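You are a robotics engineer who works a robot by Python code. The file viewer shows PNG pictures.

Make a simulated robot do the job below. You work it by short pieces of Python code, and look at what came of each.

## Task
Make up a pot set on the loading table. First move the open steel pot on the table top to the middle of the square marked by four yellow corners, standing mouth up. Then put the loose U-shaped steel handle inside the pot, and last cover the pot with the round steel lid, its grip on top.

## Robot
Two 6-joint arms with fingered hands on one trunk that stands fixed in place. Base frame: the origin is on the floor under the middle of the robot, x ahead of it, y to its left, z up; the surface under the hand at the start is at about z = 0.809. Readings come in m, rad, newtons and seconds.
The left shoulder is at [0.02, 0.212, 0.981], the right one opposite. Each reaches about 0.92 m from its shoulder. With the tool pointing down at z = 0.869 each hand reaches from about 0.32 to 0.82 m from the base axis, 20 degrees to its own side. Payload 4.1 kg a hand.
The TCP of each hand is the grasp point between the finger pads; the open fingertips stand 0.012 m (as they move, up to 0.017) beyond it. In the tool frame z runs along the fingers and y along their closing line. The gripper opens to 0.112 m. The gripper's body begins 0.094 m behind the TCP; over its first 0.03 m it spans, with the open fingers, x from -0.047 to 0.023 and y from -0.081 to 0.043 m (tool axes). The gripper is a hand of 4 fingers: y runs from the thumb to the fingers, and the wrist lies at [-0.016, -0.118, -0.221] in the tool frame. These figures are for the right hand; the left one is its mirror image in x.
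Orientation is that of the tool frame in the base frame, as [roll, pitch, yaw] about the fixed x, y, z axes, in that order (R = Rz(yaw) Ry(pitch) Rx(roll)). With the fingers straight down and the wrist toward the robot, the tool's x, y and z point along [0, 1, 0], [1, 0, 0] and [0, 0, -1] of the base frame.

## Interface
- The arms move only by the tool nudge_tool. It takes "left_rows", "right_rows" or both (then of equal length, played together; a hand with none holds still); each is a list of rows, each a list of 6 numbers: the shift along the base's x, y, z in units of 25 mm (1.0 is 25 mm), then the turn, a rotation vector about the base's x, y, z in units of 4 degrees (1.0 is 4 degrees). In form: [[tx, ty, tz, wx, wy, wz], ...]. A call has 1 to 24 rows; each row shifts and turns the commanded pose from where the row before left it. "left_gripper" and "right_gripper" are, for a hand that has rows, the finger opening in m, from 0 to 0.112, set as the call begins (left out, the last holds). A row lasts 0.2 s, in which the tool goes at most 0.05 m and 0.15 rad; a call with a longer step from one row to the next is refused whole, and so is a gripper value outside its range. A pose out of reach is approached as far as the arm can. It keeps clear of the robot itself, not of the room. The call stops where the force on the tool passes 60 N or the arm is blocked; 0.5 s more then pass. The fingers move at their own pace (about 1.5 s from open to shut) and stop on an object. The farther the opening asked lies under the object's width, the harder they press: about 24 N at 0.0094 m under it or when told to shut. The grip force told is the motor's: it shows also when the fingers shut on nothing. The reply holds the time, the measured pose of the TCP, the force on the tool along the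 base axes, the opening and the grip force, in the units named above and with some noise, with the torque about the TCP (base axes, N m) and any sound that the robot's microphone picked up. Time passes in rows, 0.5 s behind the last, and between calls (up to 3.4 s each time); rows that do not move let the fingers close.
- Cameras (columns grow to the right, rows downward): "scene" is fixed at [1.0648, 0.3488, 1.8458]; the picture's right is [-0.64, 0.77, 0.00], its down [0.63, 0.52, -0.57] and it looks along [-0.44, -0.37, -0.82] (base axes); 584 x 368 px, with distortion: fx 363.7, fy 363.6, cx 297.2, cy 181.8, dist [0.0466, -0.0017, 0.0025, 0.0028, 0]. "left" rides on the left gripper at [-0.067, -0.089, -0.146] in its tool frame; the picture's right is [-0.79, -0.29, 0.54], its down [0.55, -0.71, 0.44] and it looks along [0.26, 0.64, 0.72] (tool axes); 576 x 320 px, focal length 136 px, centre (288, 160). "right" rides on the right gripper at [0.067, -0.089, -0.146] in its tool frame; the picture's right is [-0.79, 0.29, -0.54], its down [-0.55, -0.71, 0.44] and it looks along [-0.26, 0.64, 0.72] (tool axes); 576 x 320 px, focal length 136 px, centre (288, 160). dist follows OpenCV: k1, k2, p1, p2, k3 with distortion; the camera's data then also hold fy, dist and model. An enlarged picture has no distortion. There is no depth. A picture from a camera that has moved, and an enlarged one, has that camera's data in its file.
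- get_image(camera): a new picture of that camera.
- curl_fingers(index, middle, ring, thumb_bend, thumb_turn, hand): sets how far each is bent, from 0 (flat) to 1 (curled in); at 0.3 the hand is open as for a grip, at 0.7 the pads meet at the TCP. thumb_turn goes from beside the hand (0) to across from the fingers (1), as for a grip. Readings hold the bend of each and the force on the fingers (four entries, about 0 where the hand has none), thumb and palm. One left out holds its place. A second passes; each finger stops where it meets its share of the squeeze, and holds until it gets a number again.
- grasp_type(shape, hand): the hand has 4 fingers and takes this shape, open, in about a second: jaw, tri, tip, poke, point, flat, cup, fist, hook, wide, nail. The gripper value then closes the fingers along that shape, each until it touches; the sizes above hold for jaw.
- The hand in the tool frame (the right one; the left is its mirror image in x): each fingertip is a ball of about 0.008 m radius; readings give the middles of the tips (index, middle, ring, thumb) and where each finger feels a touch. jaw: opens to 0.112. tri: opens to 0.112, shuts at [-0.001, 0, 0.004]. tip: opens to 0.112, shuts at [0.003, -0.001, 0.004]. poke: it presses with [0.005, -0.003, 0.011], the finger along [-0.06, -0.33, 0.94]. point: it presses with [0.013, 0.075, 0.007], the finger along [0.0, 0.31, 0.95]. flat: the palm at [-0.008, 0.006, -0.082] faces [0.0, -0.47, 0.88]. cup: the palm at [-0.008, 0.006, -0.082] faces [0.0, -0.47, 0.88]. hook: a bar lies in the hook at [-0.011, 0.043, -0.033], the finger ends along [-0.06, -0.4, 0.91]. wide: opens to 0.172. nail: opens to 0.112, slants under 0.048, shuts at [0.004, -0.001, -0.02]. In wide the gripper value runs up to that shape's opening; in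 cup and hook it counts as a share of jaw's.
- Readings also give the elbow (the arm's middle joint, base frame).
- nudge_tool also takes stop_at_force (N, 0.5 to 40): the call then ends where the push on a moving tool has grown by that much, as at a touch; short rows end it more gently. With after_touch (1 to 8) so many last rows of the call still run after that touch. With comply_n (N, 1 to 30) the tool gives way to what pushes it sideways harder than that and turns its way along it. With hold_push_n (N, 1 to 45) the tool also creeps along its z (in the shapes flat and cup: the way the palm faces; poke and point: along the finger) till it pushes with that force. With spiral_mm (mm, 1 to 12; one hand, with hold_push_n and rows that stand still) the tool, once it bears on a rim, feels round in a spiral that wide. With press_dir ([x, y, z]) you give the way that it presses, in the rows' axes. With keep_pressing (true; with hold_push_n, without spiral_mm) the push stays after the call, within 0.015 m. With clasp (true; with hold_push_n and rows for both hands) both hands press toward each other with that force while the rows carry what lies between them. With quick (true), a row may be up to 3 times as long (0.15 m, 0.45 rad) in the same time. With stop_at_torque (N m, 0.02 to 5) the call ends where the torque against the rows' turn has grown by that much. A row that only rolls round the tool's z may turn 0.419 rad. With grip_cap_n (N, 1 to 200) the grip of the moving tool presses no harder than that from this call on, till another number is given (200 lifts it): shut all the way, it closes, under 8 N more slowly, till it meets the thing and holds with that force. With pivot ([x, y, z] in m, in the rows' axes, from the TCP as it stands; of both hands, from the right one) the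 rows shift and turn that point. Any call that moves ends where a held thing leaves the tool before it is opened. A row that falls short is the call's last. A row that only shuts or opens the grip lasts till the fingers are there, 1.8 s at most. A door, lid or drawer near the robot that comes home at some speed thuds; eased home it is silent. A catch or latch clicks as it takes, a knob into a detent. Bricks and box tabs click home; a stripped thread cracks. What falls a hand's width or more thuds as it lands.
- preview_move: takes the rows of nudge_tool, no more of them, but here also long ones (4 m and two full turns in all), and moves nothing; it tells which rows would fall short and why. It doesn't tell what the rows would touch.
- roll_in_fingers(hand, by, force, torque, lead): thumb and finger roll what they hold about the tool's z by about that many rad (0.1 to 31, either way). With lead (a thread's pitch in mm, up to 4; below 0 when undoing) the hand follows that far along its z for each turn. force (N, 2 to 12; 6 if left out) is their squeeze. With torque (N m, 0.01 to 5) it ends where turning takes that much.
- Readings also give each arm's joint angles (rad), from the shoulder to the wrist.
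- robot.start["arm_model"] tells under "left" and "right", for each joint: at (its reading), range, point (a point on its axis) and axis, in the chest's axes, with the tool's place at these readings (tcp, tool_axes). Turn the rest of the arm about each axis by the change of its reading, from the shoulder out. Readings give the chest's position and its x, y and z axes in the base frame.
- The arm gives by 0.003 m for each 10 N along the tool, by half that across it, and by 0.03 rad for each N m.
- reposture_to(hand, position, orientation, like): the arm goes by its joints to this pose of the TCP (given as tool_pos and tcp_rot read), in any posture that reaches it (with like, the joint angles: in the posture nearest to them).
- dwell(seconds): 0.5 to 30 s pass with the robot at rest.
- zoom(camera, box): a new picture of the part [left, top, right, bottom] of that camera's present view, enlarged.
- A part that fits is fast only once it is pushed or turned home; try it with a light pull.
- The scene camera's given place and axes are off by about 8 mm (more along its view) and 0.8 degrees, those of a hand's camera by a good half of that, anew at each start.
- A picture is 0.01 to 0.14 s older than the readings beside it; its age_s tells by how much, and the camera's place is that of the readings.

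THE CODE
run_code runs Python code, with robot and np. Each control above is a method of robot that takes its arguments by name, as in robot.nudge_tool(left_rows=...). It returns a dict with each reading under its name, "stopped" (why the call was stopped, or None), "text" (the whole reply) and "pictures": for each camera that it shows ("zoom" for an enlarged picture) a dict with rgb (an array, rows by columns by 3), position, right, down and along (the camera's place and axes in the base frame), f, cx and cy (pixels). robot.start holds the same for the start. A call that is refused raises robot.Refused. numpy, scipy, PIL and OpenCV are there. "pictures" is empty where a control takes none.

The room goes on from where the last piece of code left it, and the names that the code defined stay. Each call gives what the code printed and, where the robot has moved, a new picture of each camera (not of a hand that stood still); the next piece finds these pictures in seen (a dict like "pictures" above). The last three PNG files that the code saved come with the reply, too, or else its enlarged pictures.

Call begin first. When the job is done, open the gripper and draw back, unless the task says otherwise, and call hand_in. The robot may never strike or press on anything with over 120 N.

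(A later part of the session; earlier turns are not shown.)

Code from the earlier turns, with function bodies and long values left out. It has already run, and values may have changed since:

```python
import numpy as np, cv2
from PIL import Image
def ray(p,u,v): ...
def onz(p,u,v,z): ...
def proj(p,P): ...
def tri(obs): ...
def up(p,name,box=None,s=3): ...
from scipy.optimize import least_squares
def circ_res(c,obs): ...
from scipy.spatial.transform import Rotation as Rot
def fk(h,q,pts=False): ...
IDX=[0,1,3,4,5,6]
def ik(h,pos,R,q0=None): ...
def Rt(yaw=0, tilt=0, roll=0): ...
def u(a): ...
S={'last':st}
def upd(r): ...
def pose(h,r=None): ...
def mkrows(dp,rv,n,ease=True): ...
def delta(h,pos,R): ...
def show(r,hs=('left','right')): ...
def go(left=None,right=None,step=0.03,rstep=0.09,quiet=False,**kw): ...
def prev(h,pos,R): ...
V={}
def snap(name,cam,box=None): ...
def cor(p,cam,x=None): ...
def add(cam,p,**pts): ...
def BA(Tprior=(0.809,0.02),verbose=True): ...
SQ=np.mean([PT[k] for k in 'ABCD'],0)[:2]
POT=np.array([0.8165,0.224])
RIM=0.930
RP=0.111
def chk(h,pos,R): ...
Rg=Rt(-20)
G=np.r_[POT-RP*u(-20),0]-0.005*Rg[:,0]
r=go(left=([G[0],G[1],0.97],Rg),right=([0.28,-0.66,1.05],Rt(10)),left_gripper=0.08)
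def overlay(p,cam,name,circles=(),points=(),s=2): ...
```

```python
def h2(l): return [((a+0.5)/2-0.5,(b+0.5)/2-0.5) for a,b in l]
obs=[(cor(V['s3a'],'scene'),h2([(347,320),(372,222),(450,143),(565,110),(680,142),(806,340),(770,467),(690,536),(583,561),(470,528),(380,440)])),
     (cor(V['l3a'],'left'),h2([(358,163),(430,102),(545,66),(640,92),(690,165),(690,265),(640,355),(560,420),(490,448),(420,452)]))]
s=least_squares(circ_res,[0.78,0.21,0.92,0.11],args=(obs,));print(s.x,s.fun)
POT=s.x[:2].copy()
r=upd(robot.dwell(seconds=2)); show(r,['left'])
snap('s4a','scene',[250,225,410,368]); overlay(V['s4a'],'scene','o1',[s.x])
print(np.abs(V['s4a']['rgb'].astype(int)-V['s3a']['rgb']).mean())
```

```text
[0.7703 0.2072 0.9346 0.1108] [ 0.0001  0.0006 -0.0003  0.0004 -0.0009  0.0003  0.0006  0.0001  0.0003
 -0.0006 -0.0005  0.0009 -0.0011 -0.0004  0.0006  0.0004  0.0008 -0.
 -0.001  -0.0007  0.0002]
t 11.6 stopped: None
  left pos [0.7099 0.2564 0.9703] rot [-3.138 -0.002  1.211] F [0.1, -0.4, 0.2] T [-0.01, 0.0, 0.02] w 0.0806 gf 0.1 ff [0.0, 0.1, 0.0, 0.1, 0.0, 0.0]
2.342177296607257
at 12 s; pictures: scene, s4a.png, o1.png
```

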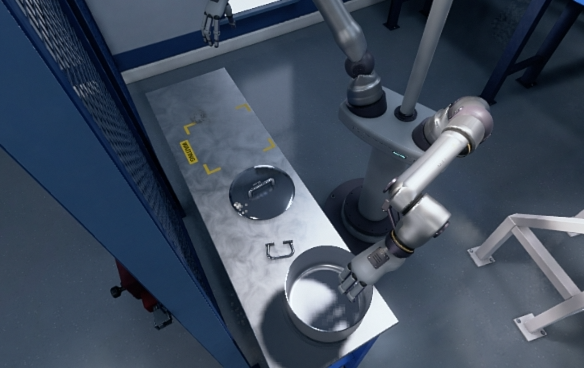

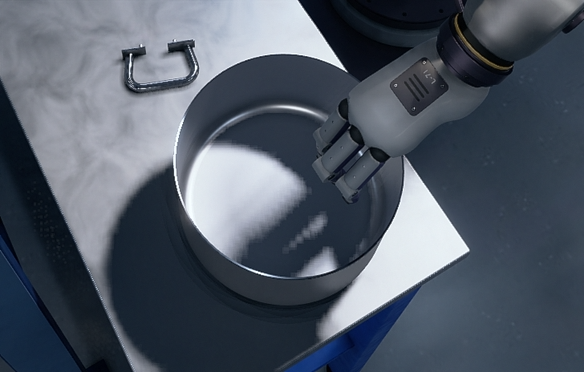

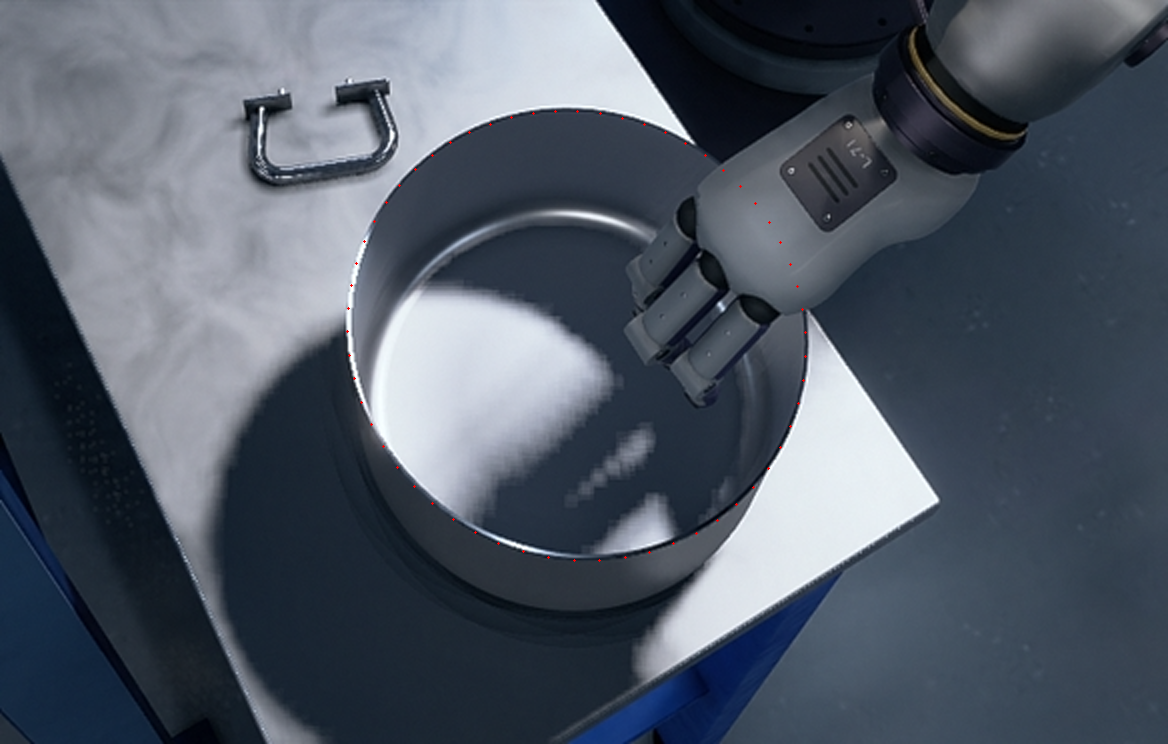

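```python
RIM=0.934
for yaw in (-20,-30,-40):
  for z in (0.845,0.97): print(yaw,z,chk('left',np.r_[POT-RP*u(yaw),z],Rt(yaw)))
YAW=-30
Rg=Rt(YAW); G=np.r_[POT-RP*u(YAW),0]-0.005*Rg[:,0]
r=go(left=([G[0],G[1],0.96],Rg))
snap('s5a','scene',[250,225,410,368]); snap('l5a','left',[240,85,430,275])
overlay(V['s5a'],'scene','o1',[(*POT,RIM,RP)]); overlay(V['l5a'],'left','o2',[(*POT,RIM,RP)])
```

```text
-20 0.845 (array([-0.01,  0.77,  0.  ,  1.46, -0.28,  0.32, -0.21]), np.float64(0.0))
-20 0.97 (array([-0.09,  0.66,  0.  ,  1.25, -0.22,  0.65, -0.23]), np.float64(0.0))
-30 0.845 (array([ 0.04,  0.83,  0.  ,  1.22,  0.06,  0.54, -0.71]), np.float64(0.0))
-30 0.97 (array([-0.03,  0.73,  0.  ,  1.02, -0.01,  0.85, -0.59]), np.float64(0.0))
-40 0.845 (array([ 0.09,  0.92,  0.  ,  0.96,  0.19,  0.8 , -0.98]), np.float64(0.0))
-40 0.97 (array([ 0.02,  0.87,  0.  ,  0.68,  0.11,  1.12, -0.83]), np.float64(0.0))
t 13.0 stopped: None
  left pos [0.6729 0.2588 0.9578] rot [ 3.135 -0.004  1.052] F [0.0, -0.5, 0.0] T [-0.01, 0.01, -0.02] w 0.0806 gf 0.1 ff [0.1, 0.0, 0.0, 0.0, 0.1, 0.0]
at 13 s; pictures: scene, left, l5a.png, o1.png, o2.png
```

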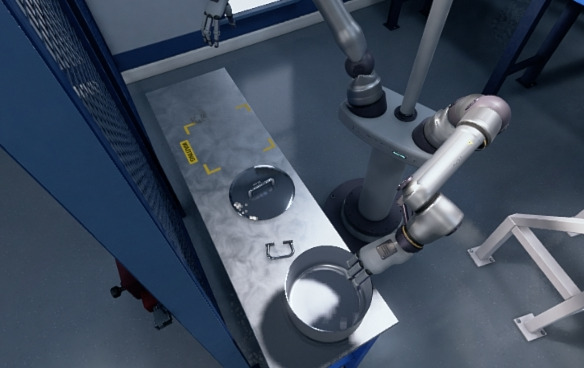

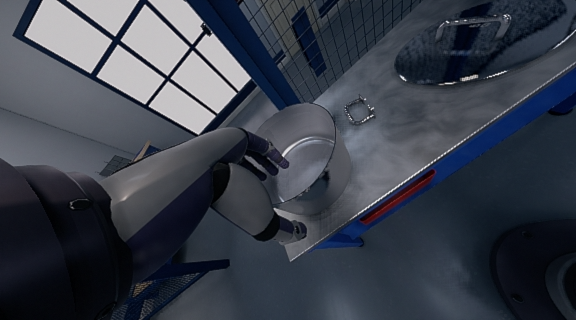

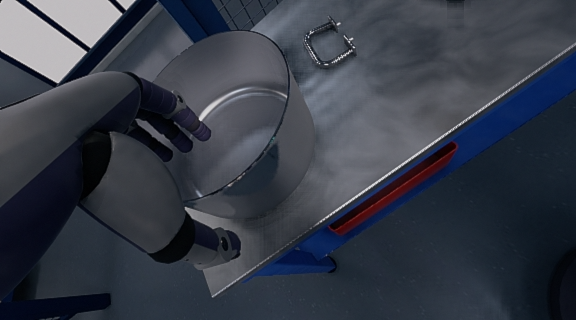

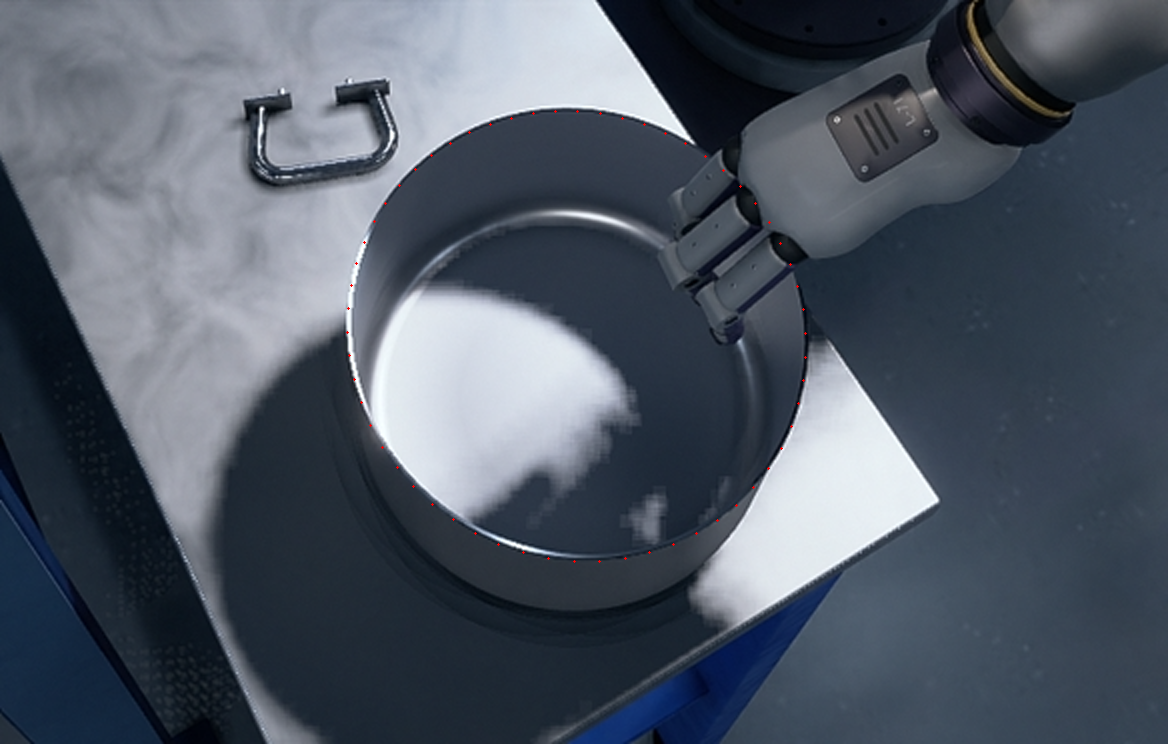

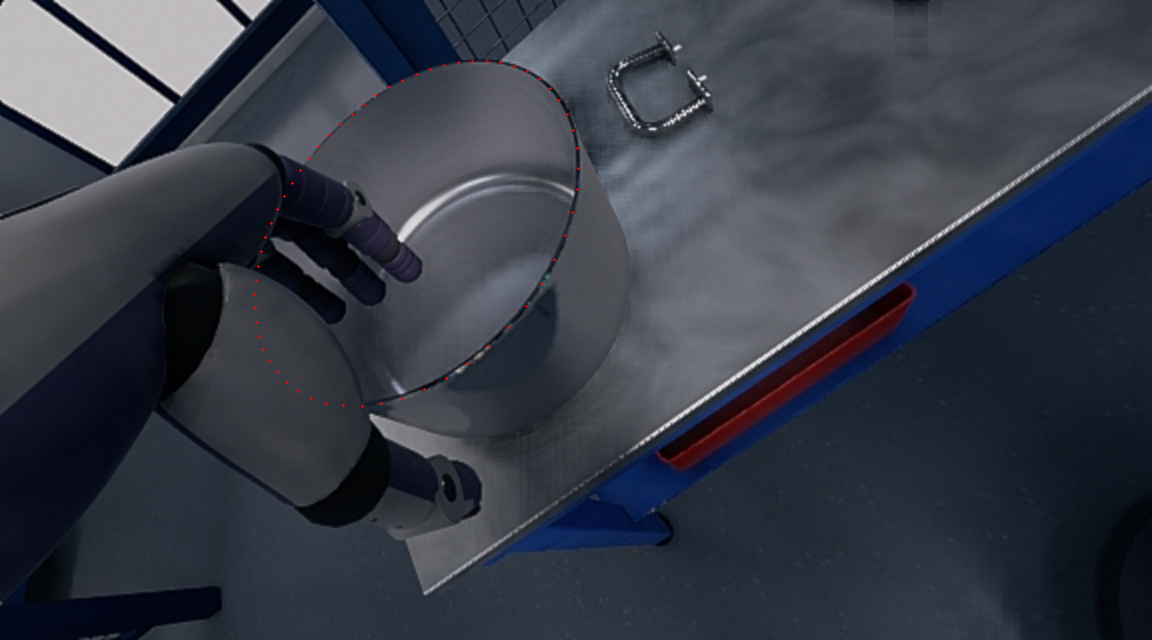

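```python
r=go(left=([G[0],G[1],0.90],Rg),step=0.015,stop_at_force=4)
if not r['stopped']:
    r=go(left=([G[0],G[1],0.842],Rg),step=0.003,stop_at_force=3)
print(r['text'])
```

```text
t 15.8 stopped: None
  left pos [0.6705 0.2589 0.9021] rot [-3.136  0.005  1.047] F [-0.2, 0.0, 0.0] T [-0.03, 0.01, -0.02] w 0.0806 gf 0.0 ff [0.0, 0.1, 0.0, 0.0, 0.0, 0.0]
t 20.8 stopped: stopped in row 22 (left hand): the force on the tool changed by as much as was asked; the commanded pose now lies on the row's line, as far along as the tool got
  left pos [0.6729 0.2583 0.8476] rot [-3.139 -0.003  1.045] F [-0.1, 0.0, 0.6] T [0.03, 0.05, -0.01] w 0.0806 gf 0.0 ff [0.0, 0.1, 0.0, 0.0, 0.0, 1.3]
clock: 20.8
left_tool_pos: [0.6729, 0.2583, 0.8476]
left_tcp_rot: [-3.139, -0.003, 1.045]
left_wrist_force: [-0.1, 0.0, 0.6]
left_torque: [0.03, 0.05, -0.01]
left_grip_width: 0.0806
left_finger_force: 0.0
left_shape: jaw
left_bend: [0.41, 0.42, 0.41, 0.41, 0.99]
left_finger forces: [0.0, 0.1, 0.0, 0.0, 0.0, 1.3]
left_fingertips: [[-0.0107, 0.0473, 0.0052], [0.0113, 0.0484, 0.0036], [0.0337, 0.048, -0.0003], [-0.0003, -0.0475, 0.0029]]
left_joint angles: [0.033, 0.824, 0.0, 1.234, 0.047, 0.538, -0.695]
left_elbow: [0.3148, 0.302, 1.1913]
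right_tool_pos: [0.2807, -0.6574, 1.0522]
right_tcp_rot: [-3.139, 0.002, 1.746]
right_wrist_force: [0.0, 0.7, 0.1]
right_torque: [0.0, -0.02, 0.0]
right_grip_width: 0.1116
right_finger_force: 0.2
right_shape: jaw
right_bend: [0.3, 0.3, 0.3, 0.3, 0.97]
right_finger forces: [0.1, 0.1, 0.0, 0.0, 0.0, 0.0]
right_fingertips: [[0.012, 0.0637, 0.0037], [-0.0116, 0.0643, 0.0045], [-0.035, 0.0642, -0.0004], [-0.0001, -0.0642, 0.0025]]
right_joint angles: [1.026, 0.202, 0.0, 1.103, 0.44, 1.335, -1.312]
right_elbow: [0.0797, -0.4227, 1.2862]
left joints allow a turn about the tool's z of: [0.698, 0.0]
chest position: [0.0001, -0.0004, 0.9809]
chest axes: [[1.0, 0.0, 0.0], [0.0, 1.0, 0.0], [0.0, 0.0, 1.0]]
stopped in row 22 (left hand): the force on the tool changed by as much as was asked; the commanded pose now lies on the row's line, as far along as the tool got
at 21 s; pictures: scene, left
```

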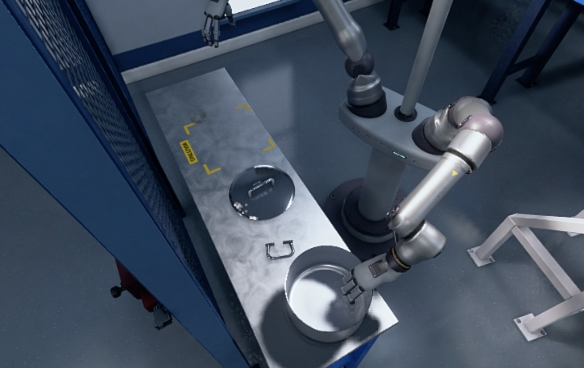

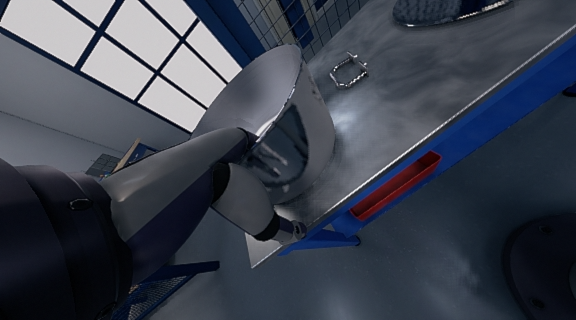

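```python
Z6=[[0]*6]
r=upd(robot.nudge_tool(left_rows=Z6*10,left_gripper=0.0))
print('\n'.join(l for l in r['text'].split('\n') if not l.startswith('right')))
snap('s6a','scene',[250,225,410,368]); overlay(V['s6a'],'scene','o1',[(*POT,RIM,RP)])
```

```text
clock: 25.5
left_tool_pos: [0.6745, 0.2587, 0.8477]
left_tcp_rot: [3.141, -0.003, 1.043]
left_wrist_force: [0.8, -1.0, 0.3]
left_mean force: [1.55, -0.96, 1.37]
left_torque: [0.07, 0.01, -0.05]
left_grip_width: 0.0
left_finger_force: 24.8
left_shape: jaw
left_bend: [0.7, 0.7, 0.67, 0.7, 1.0]
left_finger forces: [13.7, 5.6, 2.3, 0.0, 21.1, 2.4]
left_fingertips: [[-0.0068, 0.0071, 0.0052], [0.0112, 0.0076, 0.004], [0.0302, 0.0126, 0.0001], [0.0007, -0.0066, 0.0037]]
left_touch: [[-0.0069, 0.0017, 0.005], [0.0123, 0.0015, 0.004], [0.0305, 0.0066, 0.0006], [0.0, -0.0022, 0.0026]]
left_joint angles: [0.035, 0.824, 0.0, 1.236, 0.051, 0.536, -0.7]
left_elbow: [0.3148, 0.2973, 1.1908]
left joints allow a turn about the tool's z of: [0.698, 0.0]
chest position: [0.0001, -0.0004, 0.9809]
chest axes: [[1.0, 0.0, 0.0], [0.0, 1.0, 0.0], [0.0, 0.0, 1.0]]
at 26 s; pictures: scene, left, s6a.png, o1.png
```

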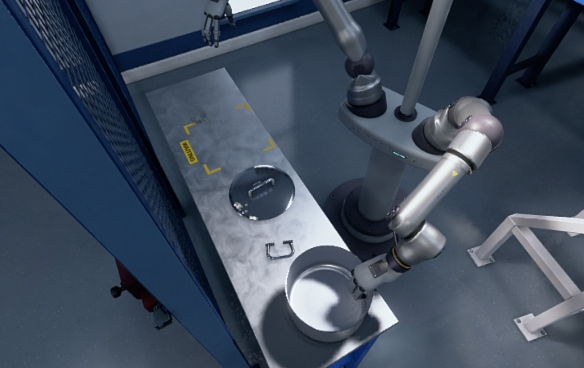

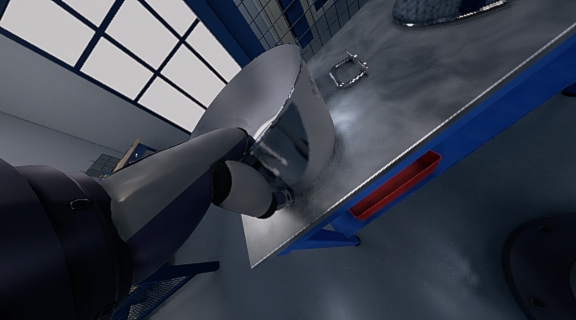

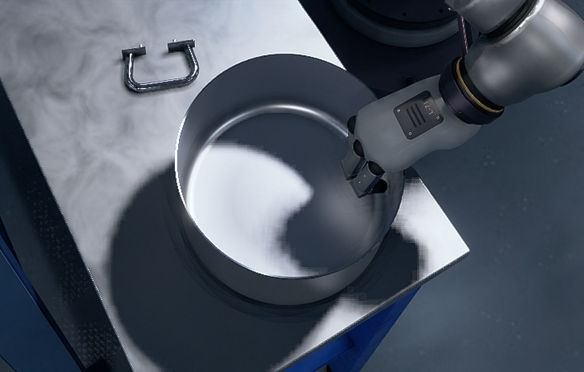

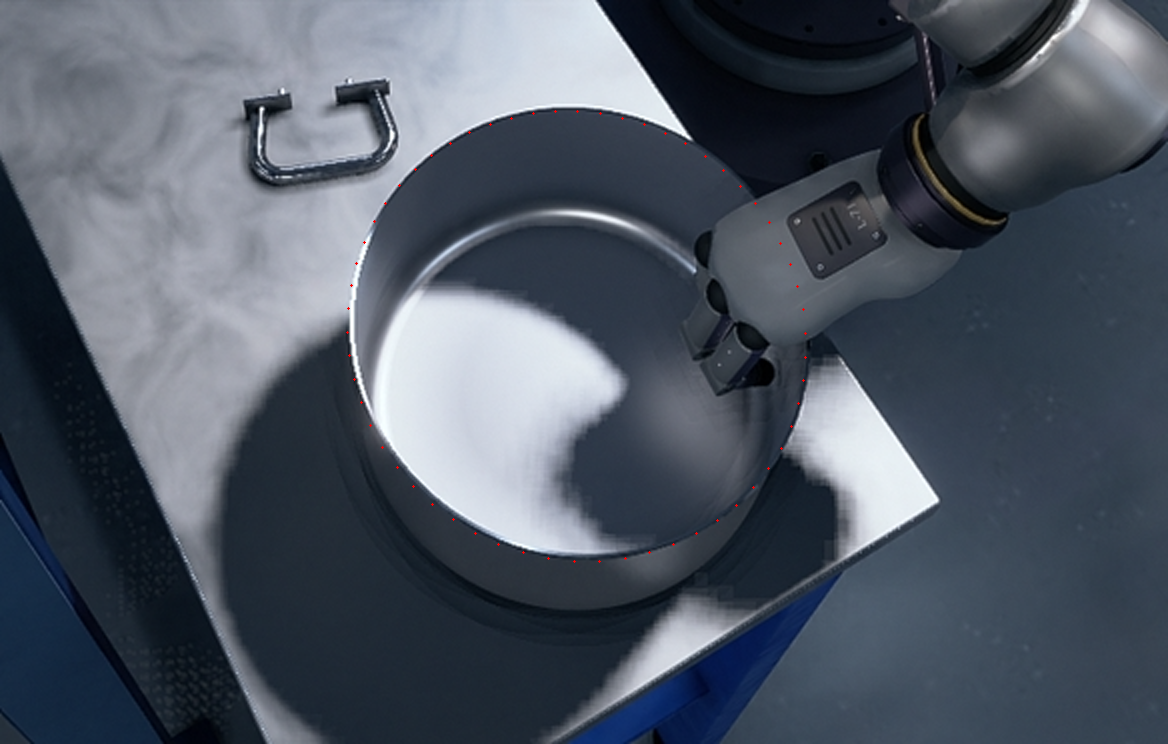

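```python
def txt(r,h): print('\n'.join(l for l in r['text'].split('\n') if not l.startswith(('right' if h=='left' else 'left','chest'))))
PG,RG=pose('left')
r=upd(robot.nudge_tool(left_rows=[[0,0,0.1,0,0,0]]*8+Z6*4))
txt(r,'left')
snap('s7a','scene',[250,225,410,368]); overlay(V['s7a'],'scene','o1',[(*POT,RIM+0.02,RP)])
snap('l7a','left',[170,20,400,250]); overlay(V['l7a'],'left','o2',[(*POT,RIM+0.02,RP)])
```

```text
clock: 28.0
left_tool_pos: [0.6718, 0.2562, 0.8641]
left_tcp_rot: [-3.125, -0.004, 1.042]
left_wrist_force: [0.0, -1.1, -8.7]
left_mean force: [-0.1, -0.95, -8.42]
left_torque: [0.29, 0.55, -0.11]
left_grip_width: 0.0
left_finger_force: 23.8
left_shape: jaw
left_bend: [0.7, 0.71, 0.68, 0.7, 1.0]
left_finger forces: [12.2, 3.7, 0.6, 0.1, 21.7, 6.7]
left_fingertips: [[-0.0051, 0.0058, 0.0039], [0.0115, 0.0071, 0.0031], [0.0297, 0.0112, -0.0001], [-0.0003, -0.0082, 0.0028]]
left_touch: [[-0.007, 0.0017, 0.0037], [0.0119, 0.0015, 0.0037], [0.031, 0.005, -0.0017], [-0.0009, -0.0032, 0.0025]]
left_joint angles: [0.019, 0.806, 0.0, 1.216, 0.017, 0.586, -0.656]
left_elbow: [0.3101, 0.2983, 1.1946]
left joints allow a turn about the tool's z of: [0.698, -0.175]
at 28 s; pictures: scene, left, o1.png, l7a.png, o2.png
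```

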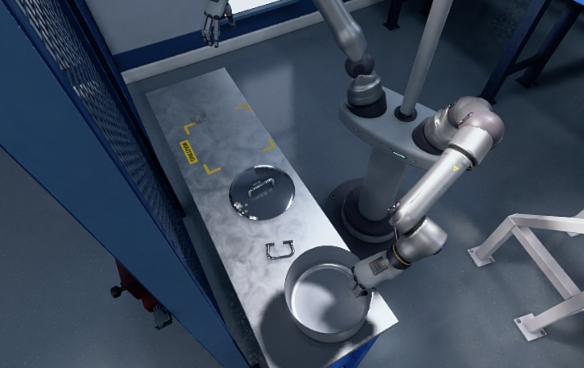

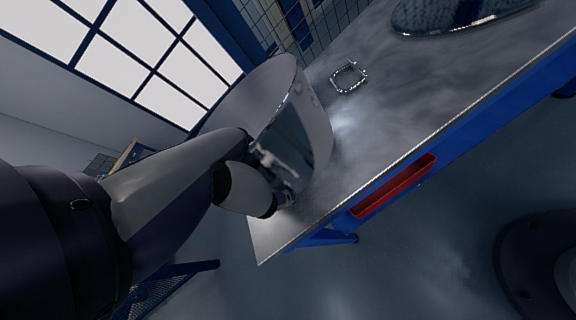

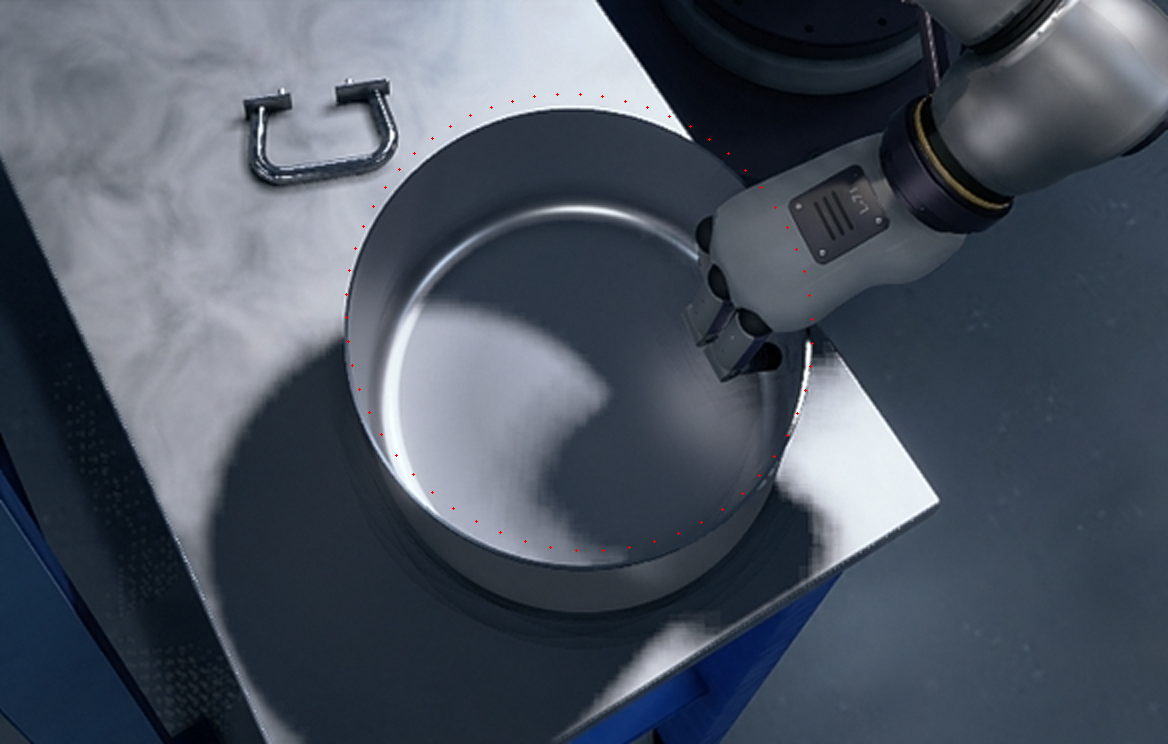

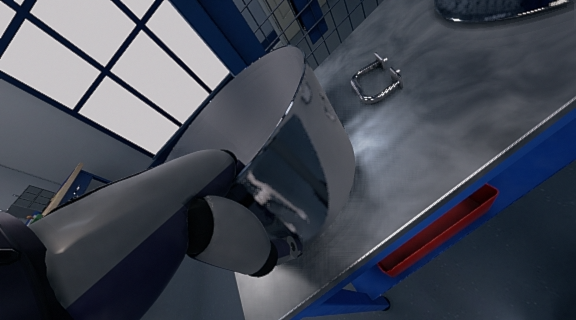

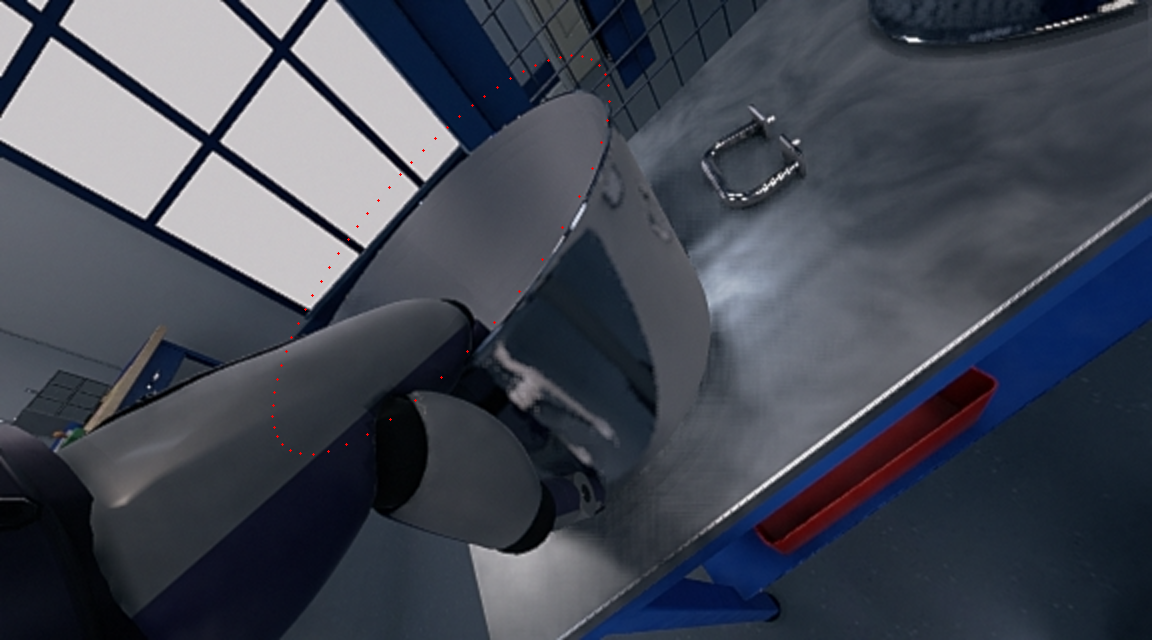

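```python
r=upd(robot.nudge_tool(left_rows=[[0,0,-0.1,0,0,0]]*8+Z6*3,stop_at_force=14))
txt(r,'left')
for h,yaws in (('left',(-30,-40,-50,-55,-60,-70)),('right',(30,40,50,55,60,70))):
  for yaw in yaws:
    print(h,yaw,[ (lambda q,e:(round(e,3),round(q[3],2),round(q[5],2)))(*ik(h,np.r_[POT-RP*u(yaw),z],Rt(yaw))) for z in (0.848,0.93,0.96)])
for h,yaws in (('left',(-50,-60,-70,-80,-90)),('right',(10,20,30,40,50,60,70))):
  for yaw in yaws:
    print('sq',h,yaw,[ (lambda q,e:(round(e,3),round(q[3],2),round(q[5],2)))(*ik(h,np.r_[SQ-RP*u(yaw),z],Rt(yaw))) for z in (0.848,0.93,0.96)])
```

```text
clock: 30.4
left_tool_pos: [0.6726, 0.2574, 0.848]
left_tcp_rot: [3.14, -0.002, 1.046]
left_wrist_force: [-1.4, 0.7, -3.0]
left_mean force: [-1.43, 0.05, -2.97]
left_torque: [0.04, -0.01, 0.0]
left_grip_width: 0.0
left_finger_force: 24.1
left_shape: jaw
left_bend: [0.7, 0.71, 0.68, 0.7, 1.0]
left_finger forces: [14.2, 5.2, 1.1, 0.0, 21.5, 0.1]
left_fingertips: [[-0.0077, 0.0056, 0.0054], [0.0115, 0.0071, 0.0031], [0.0297, 0.0112, -0.0001], [0.0004, -0.0078, 0.0025]]
left_touch: [[-0.007, 0.0017, 0.0051], [0.0116, 0.0004, 0.0035], [0.031, 0.0054, 0.0006], [0.0001, -0.0014, 0.0038]]
left_joint angles: [0.035, 0.82, 0.0, 1.239, 0.052, 0.532, -0.7]
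left_elbow: [0.3143, 0.3009, 1.1898]
left joints allow a turn about the tool's z of: [0.698, 0.0]
left -30 [(np.float64(0.0), np.float64(1.22), np.float64(0.55)), (np.float64(0.0), np.float64(1.11), np.float64(0.74)), (np.float64(0.0), np.float64(1.04), np.float64(0.82))]
left -40 [(np.float64(0.0), np.float64(0.95), np.float64(0.8)), (np.float64(0.0), np.float64(0.81), np.float64(0.99)), (np.float64(0.0), np.float64(0.72), np.float64(1.09))]
left -50 [(np.float64(0.0), np.float64(0.54), np.float64(1.14)), (np.float64(0.004), np.float64(0.18), np.float64(1.43)), (np.float64(0.011), np.float64(0.19), np.float64(1.45))]
left -55 [(np.float64(0.007), np.float64(0.17), np.float64(1.38)), (np.float64(0.019), np.float64(0.18), np.float64(1.45)), (np.float64(0.025), np.float64(0.18), np.float64(1.47))]
left -60 [(np.float64(0.022), np.float64(0.17), np.float64(1.4)), (np.float64(0.033), np.float64(0.17), np.float64(1.47)), (np.float64(0.039), np.float64(0.17), np.float64(1.49))]
left -70 [(np.float64(0.052), np.float64(0.16), np.float64(1.44)), (np.float64(0.064), np.float64(0.17), np.float64(1.51)), (np.float64(0.07), np.float64(0.17), np.float64(1.53))]
right 30 [(np.float64(0.0), np.float64(0.93), np.float64(0.56)), (np.float64(0.0), np.float64(0.67), np.float64(0.82)), (np.float64(0.0), np.float64(0.44), np.float64(0.99))]
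right 40 [(np.float64(0.0), np.float64(0.73), np.float64(0.68)), (np.float64(0.0), np.float64(0.27), np.float64(1.05)), (np.float64(0.007), np.float64(0.27), np.float64(1.08))]
right 50 [(np.float64(0.003), np.float64(0.24), np.float64(1.0)), (np.float64(0.015), np.float64(0.24), np.float64(1.09)), (np.float64(0.021), np.float64(0.24), np.float64(1.11))]
right 55 [(np.float64(0.012), np.float64(0.22), np.float64(1.02)), (np.float64(0.024), np.float64(0.23), np.float64(1.1)), (np.float64(0.03), np.float64(0.23), np.float64(1.13))]
right 60 [(np.float64(0.023), np.float64(0.21), np.float64(1.05)), (np.float64(0.035), np.float64(0.21), np.float64(1.13)), (np.float64(0.041), np.float64(0.22), np.float64(1.15))]
right 70 [(np.float64(0.048), np.float64(0.19), np.float64(1.1)), (np.float64(0.059), np.float64(0.19), np.float64(1.17)), (np.float64(0.064), np.float64(0.2), np.float64(1.19))]
sq left -50 [(np.float64(0.0), np.float64(1.25), np.float64(0.4)), (np.float64(0.0), np.float64(1.06), np.float64(0.62)), (np.float64(0.0), np.float64(0.97), np.float64(0.72))]
sq left -60 [(np.float64(0.0), np.float64(1.13), np.float64(0.43)), (np.float64(0.0), np.float64(0.96), np.float64(0.66)), (np.float64(0.0), np.float64(0.87), np.float64(0.76))]
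sq left -70 [(np.float64(0.0), np.float64(0.94), np.float64(0.58)), (np.float64(0.0), np.float64(0.76), np.float64(0.8)), (np.float64(0.0), np.float64(0.65), np.float64(0.91))]
sq left -80 [(np.float64(0.0), np.float64(0.65), np.float64(0.81)), (np.float64(0.0), np.float64(0.29), np.float64(1.13)), (np.float64(0.006), np.float64(0.2), np.float64(1.21))]
sq left -90 [(np.float64(0.009), np.float64(0.18), np.float64(1.15)), (np.float64(0.021), np.float64(0.18), np.float64(1.23)), (np.float64(0.027), np.float64(0.18), np.float64(1.25))]
sq right 10 [(np.float64(0.0), np.float64(1.93), np.float64(0.39)), (np.float64(0.0), np.float64(1.89), np.float64(0.53)), (np.float64(0.0), np.float64(1.85), np.float64(0.6))]
sq right 20 [(np.float64(0.0), np.float64(1.78), np.float64(0.59)), (np.float64(0.0), np.float64(1.72), np.float64(0.74)), (np.float64(0.0), np.float64(1.68), np.float64(0.8))]
sq right 30 [(np.float64(0.0), np.float64(1.62), np.float64(0.78)), (np.float64(0.0), np.float64(1.54), np.float64(0.93)), (np.float64(0.0), np.float64(1.5), np.float64(1.0))]
sq right 40 [(np.float64(0.0), np.float64(1.44), np.float64(0.97)), (np.float64(0.0), np.float64(1.35), np.float64(1.13)), (np.float64(0.0), np.float64(1.3), np.float64(1.19))]
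sq right 50 [(np.float64(0.0), np.float64(1.24), np.float64(1.16)), (np.float64(0.0), np.float64(1.13), np.float64(1.33)), (np.float64(0.0), np.float64(1.07), np.float64(1.4))]
sq right 60 [(np.float64(0.0), np.float64(1.0), np.float64(1.37)), (np.float64(0.0), np.float64(0.86), np.float64(1.55)), (np.float64(0.0), np.float64(0.78), np.float64(1.63))]
sq right 70 [(np.float64(0.0), np.float64(0.7), np.float64(1.61)), (np.float64(0.0), np.float64(0.44), np.float64(1.85)), (np.float64(0.002), np.float64(0.21), np.float64(2.01))]
at 30 s; pictures: scene, left
```

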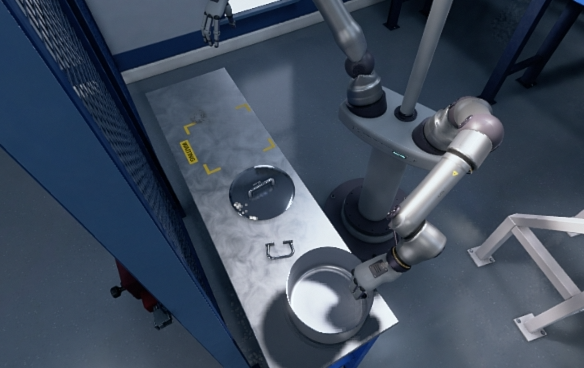

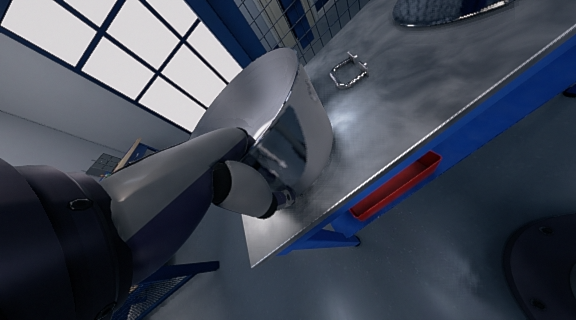

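```python
def grip(h,c,yaw,lean,z,tilt=0,off=0.004):
    # pinch at rim, thumb outside; lean>0: fingers point away from robot
    R=Rt(yaw,tilt,0)
    sg=1 if h=='left' else -1
    R=R@Rot.from_euler('y',sg*lean,degrees=True).as_matrix()
    t=np.r_[u(yaw+90),0]
    return np.r_[c-RP*u(yaw),z]-sg*off*t,R
print(grip('left',POT,-90,35,0.9)); print(grip('right',POT,90,35,0.9))
def summ(h,p,R,q0=None):
    q,e=ik(h,p,R,q0); return f"[{'OK' if e<0.001 else int(e*1000)} el{q[3]:.2f} w{q[5]:.2f} {q[4]:.1f} {q[6]:.1f}]"
for lean in (25,35,45):
  for h,yaws in (('left',(-70,-80,-90,-100)),('right',(70,80,90,100))):
    print('pot',lean,h,[f"{y}:"+summ(h,*grip(h,POT,y,lean,0.96)) for y in yaws])
  for h,yaws in (('left',(-100,-110,-120,-130)),('right',(40,50,60,70))):
    print('sq',lean,h,[f"{y}:"+summ(h,*grip(h,SQ,y,lean,0.96)) for y in yaws])
```

```text
(array([0.7663, 0.3182, 0.9   ]), array([[ 0.8192,  0.    ,  0.5736],
       [ 0.    , -1.    ,  0.    ],
       [ 0.5736,  0.    , -0.8192]]))
(array([0.7663, 0.0962, 0.9   ]), array([[-0.8192,  0.    ,  0.5736],
       [ 0.    ,  1.    , -0.    ],
       [-0.5736,  0.    , -0.8192]]))
pot 25 left ['-70:[OK el0.73 w-1.03 -2.8 1.3]', '-80:[18 el0.31 w-1.32 -2.7 1.2]', '-90:[49 el0.32 w-1.36 -2.7 1.0]', '-100:[80 el0.33 w-1.40 -2.7 0.9]']
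pot 25 right ['70:[2 el0.26 w0.98 -0.1 -0.9]', '80:[22 el0.22 w1.02 0.0 -1.2]', '90:[43 el0.29 w-1.02 -2.9 1.5]', '100:[70 el0.31 w-1.05 -2.8 1.3]']
sq 25 left ['-100:[OK el0.67 w0.79 0.1 -1.0]', '-110:[8 el0.18 w1.12 0.2 -1.3]', '-120:[30 el0.31 w-1.10 -2.8 1.4]', '-130:[58 el0.33 w-1.14 -2.7 1.2]']
sq 25 right ['40:[OK el1.74 w0.65 0.5 -2.0]', '50:[OK el1.57 w0.86 0.6 -2.1]', '60:[OK el1.37 w1.07 0.5 -2.2]', '70:[OK el1.14 w1.28 0.5 -2.3]']
pot 35 left ['-70:[OK el1.16 w-0.66 -2.6 1.0]', '-80:[OK el0.76 w-1.00 -2.6 0.9]', '-90:[21 el0.34 w-1.29 -2.6 0.9]', '-100:[54 el0.34 w-1.34 -2.6 0.8]']
pot 35 right ['70:[OK el0.92 w0.48 -0.5 -0.7]', '80:[19 el0.82 w-0.54 -2.9 1.5]', '90:[15 el0.31 w-0.92 -2.9 1.4]', '100:[41 el0.32 w-0.96 -2.7 1.2]']
sq 35 left ['-100:[OK el1.05 w0.42 -0.1 -1.0]', '-110:[OK el0.90 w-0.58 -2.8 1.4]', '-120:[1 el0.32 w-1.01 -2.8 1.3]', '-130:[29 el0.34 w-1.05 -2.6 1.1]']
sq 35 right ['40:[OK el2.25 w-0.45 -1.7 0.0]', '50:[OK el1.70 w0.71 0.7 -2.4]', '60:[OK el1.52 w0.93 0.7 -2.5]', '70:[OK el1.31 w1.14 0.7 -2.5]']
pot 45 left ['-70:[OK el1.50 w-0.38 -2.1 0.3]', '-80:[OK el1.19 w-0.68 -2.3 0.5]', '-90:[OK el0.66 w-1.07 -2.5 0.6]', '-100:[29 el0.36 w-1.29 -2.5 0.6]']
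pot 45 right ['70:[OK el1.32 w0.21 -1.6 0.4]', '80:[OK el1.01 w0.29 -0.3 -1.0]', '90:[OK el0.76 w-0.53 -2.7 1.2]', '100:[13 el0.34 w-0.86 -2.7 1.1]']
sq 45 left ['-100:[OK el1.42 w0.02 -2.3 1.0]', '-110:[OK el1.33 w-0.18 -2.1 0.7]', '-120:[OK el1.05 w-0.48 -2.4 0.8]', '-130:[1 el0.36 w-0.96 -2.6 1.0]']
sq 45 right ['40:[OK el2.37 w-0.43 -1.1 -0.6]', '50:[OK el2.23 w-0.61 -1.6 -0.3]', '60:[OK el1.63 w0.85 0.9 -2.8]', '70:[OK el1.43 w1.05 0.8 -2.8]']
at 30 s; pictures: none, as the robot has not moved
```

```python
C0=np.array([0.742,0.195])
def path(aL,aR,dA,zl=0.935):
    qL=S['last']['left_joint angles'];qR=S['last']['right_joint angles']
    W=[(C0,0,0.848),(C0,0,0.89),(C0+[-0.02,-0.01],0,zl)]+[((C0+[-0.02,-0.01])*(1-s)+SQ*s,dA*s,zl) for s in np.linspace(0.2,1,5)]+[(SQ,dA,0.848)]
    for c,d,z in W:
        pl,Rl=grip('left',c,aL+d,0,z);pr,Rr=grip('right',c,aR+d,0,z)
        qL,eL=ik('left',pl,Rl,qL);qR,eR=ik('right',pr,Rr,qR)
        PL=fk('left',qL,True)[2];PR=fk('right',qR,True)[2]
        print(np.round(c,2),z,round(eL,3),np.round(qL[IDX],2),round(eR,3),np.round(qR[IDX],2),round(min(np.linalg.norm(a-b) for a in PL[2:] for b in PR[2:]),2))
path(-56,52,-14)
```

```text
[0.74 0.2 ] 0.848 0.0 [ 0.13  1.02  0.69  0.27  1.12 -1.25] 0.0 [-0.48  1.22  0.78 -0.03  0.71 -0.48] 0.32
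[0.74 0.2 ] 0.89 0.0 [ 0.1   1.    0.6   0.25  1.22 -1.19] 0.0 [-0.5   1.2   0.7  -0.04  0.83 -0.46] 0.32
[0.72 0.18] 0.935 0.0 [ 0.07  0.87  0.74  0.23  1.2  -1.15] 0.0 [-0.52  1.07  0.83 -0.05  0.82 -0.43] 0.32
[0.68 0.06] 0.935 0.0 [-0.14  0.72  1.2   0.21  0.88 -1.05] 0.0 [-0.38  0.73  1.41 -0.01  0.57 -0.55] 0.32
[ 0.63 -0.07] 0.935 0.0 [-0.37  0.72  1.39  0.16  0.69 -0.86] 0.0 [-0.19  0.5   1.67  0.11  0.53 -0.78] 0.32
[ 0.59 -0.2 ] 0.935 0.0 [-0.6   0.8   1.4   0.09  0.59 -0.63] 0.0 [ 0.07  0.34  1.74  0.25  0.63 -1.09] 0.32
[ 0.54 -0.33] 0.935 0.0 [-0.81  0.96  1.23  0.01  0.6  -0.42] 0.0 [ 0.38  0.28  1.65  0.36  0.83 -1.37] 0.32
[ 0.5  -0.46] 0.935 0.0 [-0.97  1.23  0.77 -0.04  0.81 -0.27] 0.0 [ 0.68  0.34  1.4   0.41  1.09 -1.57] 0.3
[ 0.5  -0.46] 0.848 0.0 [-0.95  1.29  0.95 -0.03  0.57 -0.29] 0.0 [ 0.74  0.45  1.5   0.49  0.92 -1.74] 0.29
at 30 s; pictures: none, as the robot has not moved
```

```python
d=np.r_[C0-POT+[0.001,0],0]
r=upd(robot.nudge_tool(left_rows=mkrows(d,np.zeros(3),10)+Z6*2)); show(r,['left'])
r=upd(robot.nudge_tool(left_rows=Z6*6,left_gripper=0.06)); show(r,['left'])
p,R=pose('left')
r=go(left=(p+[0,0,0.012],R),step=0.01)
pr,Rr=grip('right',C0,52,0,1.0)
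print(prev('right',[0.50,-0.08,1.05],Rt(45)))
snap('s8a','scene',[250,225,410,368]); overlay(V['s8a'],'scene','o1',[(*C0,RIM,RP)])
```

```text
t 32.9 stopped: None
  left pos [0.6465 0.2449 0.8467] rot [ 3.14  -0.001  1.05 ] F [1.9, 1.5, -2.3] T [0.02, -0.02, 0.13] w 0.0 gf 24.3 ff [18.0, 3.0, 0.6, 0.1, 20.5, 0.2]
t 35.7 stopped: None
  left pos [0.6463 0.2447 0.8479] rot [-3.141 -0.002  1.044] F [0.6, -0.3, -0.5] T [0.0, 0.02, 0.0] w 0.0597 gf 0.0 ff [0.1, 0.1, 0.1, 0.1, 0.0, 0.8]
t 37.1 stopped: None
  left pos [0.6458 0.2435 0.8594] rot [-3.141 -0.002  1.044] F [0.3, 0.4, -0.3] T [-0.01, -0.04, 0.03] w 0.0597 gf 0.1 ff [0.1, 0.0, 0.0, 0.0, 0.0, 0.0]
every row is in reach
right fingertips at the last pose, as now bent (base frame): [[0.536, -0.028, 1.045], [0.553, -0.043, 1.045], [0.569, -0.059, 1.049], [0.454, -0.126, 1.047]]
at 37 s; pictures: scene, left, s8a.png, o1.png
```

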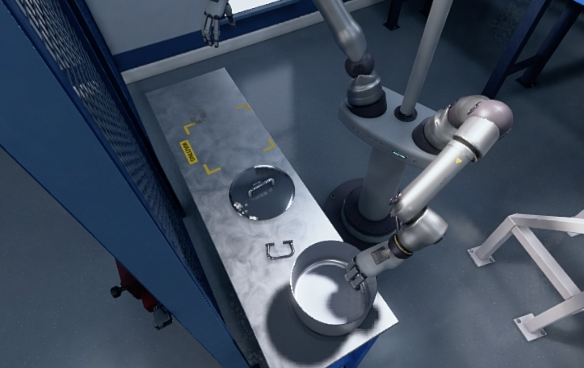

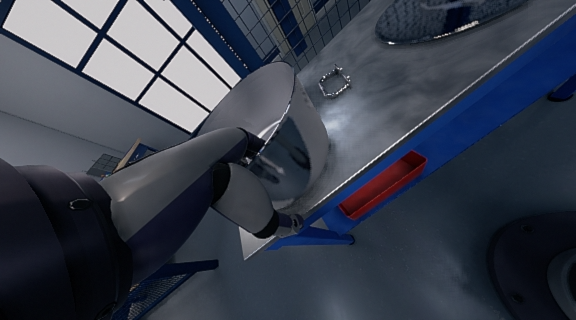

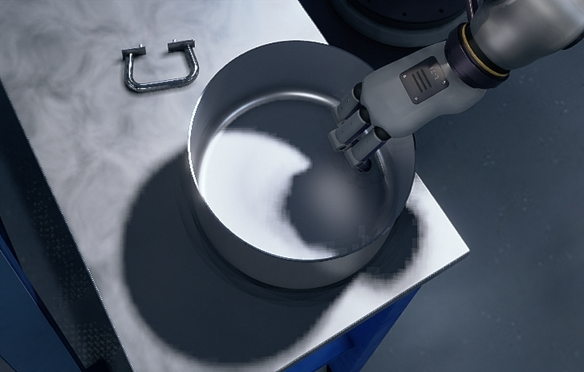

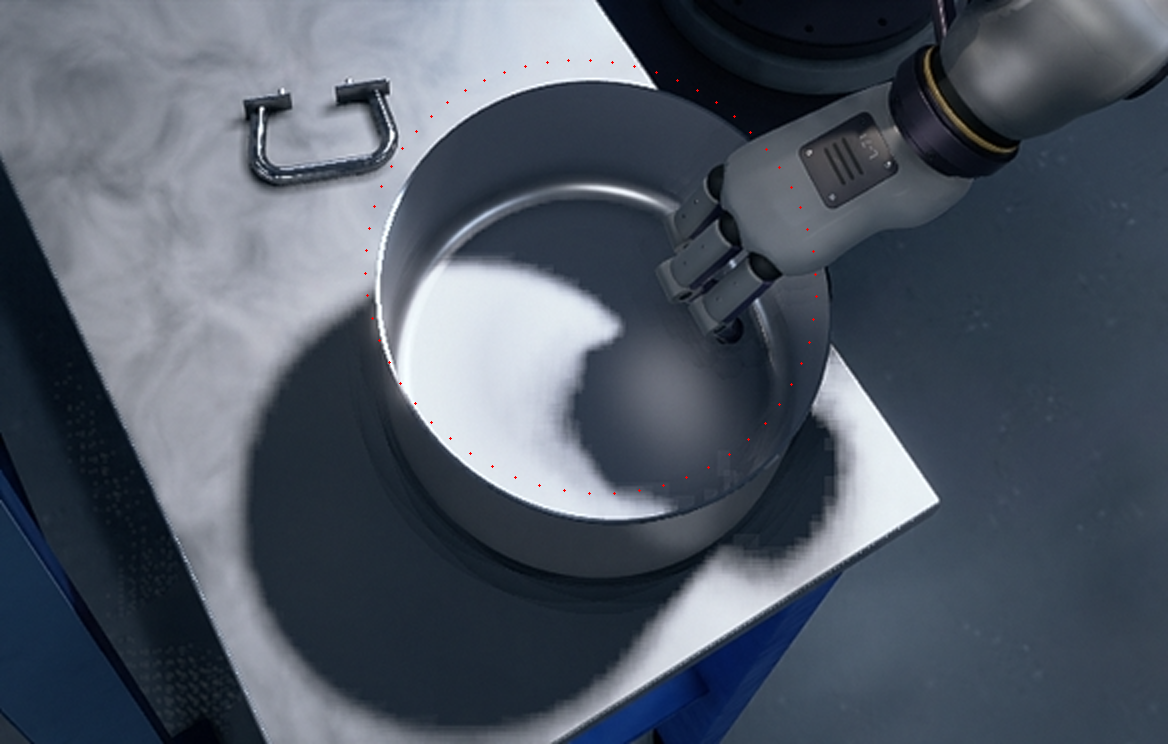

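```python
def fitxy(obs,z,c0,rad=None):
    s=least_squares(lambda x:circ_res([x[0],x[1],z,x[2] if rad is None else rad],obs),[c0[0],c0[1],0.111]); return s.x,np.abs(s.fun).max()
x,e=fitxy([(cor(V['s8a'],'scene'),h2([(376,290),(400,192),(470,118),(590,81),(700,104),(831,310),(800,420),(730,485),(610,521),(490,488),(410,400)]))],RIM,C0);print(x,e)
C0=x[:2].copy()
path(-55,50,-15)
```

```text
[0.7476 0.2072 0.1109] 0.0016089791817813365
[0.75 0.21] 0.848 0.0 [ 0.14  1.04  0.63  0.26  1.16 -1.24] 0.0 [-0.5   1.26  0.73 -0.07  0.72 -0.4 ] 0.31
[0.75 0.21] 0.89 0.0 [ 0.12  1.03  0.52  0.24  1.26 -1.18] 0.0 [-0.52  1.24  0.63 -0.07  0.84 -0.39] 0.31
[0.73 0.2 ] 0.935 0.0 [ 0.08  0.89  0.68  0.23  1.23 -1.15] 0.0 [-0.54  1.1   0.79 -0.09  0.83 -0.36] 0.31
[0.68 0.06] 0.935 0.0 [-0.13  0.73  1.18  0.21  0.89 -1.05] 0.0 [-0.41  0.74  1.42 -0.07  0.54 -0.44] 0.31
[ 0.63 -0.07] 0.935 0.0 [-0.36  0.71  1.38  0.16  0.69 -0.86] 0.0 [-0.22  0.49  1.7   0.05  0.48 -0.67] 0.31
[ 0.59 -0.2 ] 0.935 0.0 [-0.59  0.79  1.41  0.08  0.59 -0.63] 0.0 [ 0.04  0.33  1.79  0.22  0.57 -1.  ] 0.31
[ 0.54 -0.33] 0.935 0.0 [-0.8   0.95  1.24  0.    0.6  -0.41] 0.0 [ 0.36  0.26  1.7   0.35  0.77 -1.32] 0.31
[ 0.5  -0.46] 0.935 0.0 [-0.97  1.23  0.77 -0.04  0.81 -0.27] 0.0 [ 0.68  0.31  1.46  0.42  1.03 -1.54] 0.3
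[ 0.5  -0.46] 0.848 0.0 [-0.95  1.29  0.95 -0.03  0.57 -0.29] 0.0 [ 0.74  0.43  1.55  0.5   0.86 -1.71] 0.29
at 37 s; pictures: none, as the robot has not moved
```

```python
aL,aR=-55,50
for a in (-42,aL):
    r=go(left=grip('left',C0,a,0,0.862,off=0.007),step=0.008,rstep=0.05,stop_at_force=5)
r=go(right=([0.50,-0.08,1.05],Rt(45)),right_gripper=0.07)
print(prev('right',*grip('right',C0,aR,0,0.962,off=0.007)))
```

```text
t 39.2 stopped: None
  left pos [0.6585 0.2777 0.8629] rot [3.138 0.004 0.841] F [0.6, 0.9, 0.3] T [0.0, -0.01, 0.01] w 0.0597 gf 0.0 ff [0.0, 0.1, 0.0, 0.0, 0.1, 0.0]
t 41.3 stopped: None
  left pos [0.679  0.2945 0.8625] rot [3.137 0.    0.61 ] F [0.6, -0.4, -0.2] T [0.01, 0.01, 0.01] w 0.0597 gf 0.1 ff [0.2, 0.1, 0.0, 0.0, 0.0, 0.0]
t 46.5 stopped: None
  right pos [ 0.499  -0.0798  1.049 ] rot [-3.136  0.     2.359] F [0.8, -0.6, 0.3] T [-0.01, -0.02, 0.0] w 0.0721 gf 0.0 ff [0.0, 0.0, 0.1, 0.0, 0.0, 0.0]
right hand would fall short: row 8 (row 8: the arm is stretched; short by 0.006 m and 0.0 rad; no clear posture reaches the last pose from here; it does with the tool turned by [0.192, -0.175, 0.0] rad about the base axes)
right fingertips at the last pose, as now bent (base frame): [[0.692, 0.164, 0.958], [0.708, 0.151, 0.959], [0.725, 0.138, 0.963], [0.645, 0.092, 0.958]]
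at 47 s; pictures: scene, right, left
```

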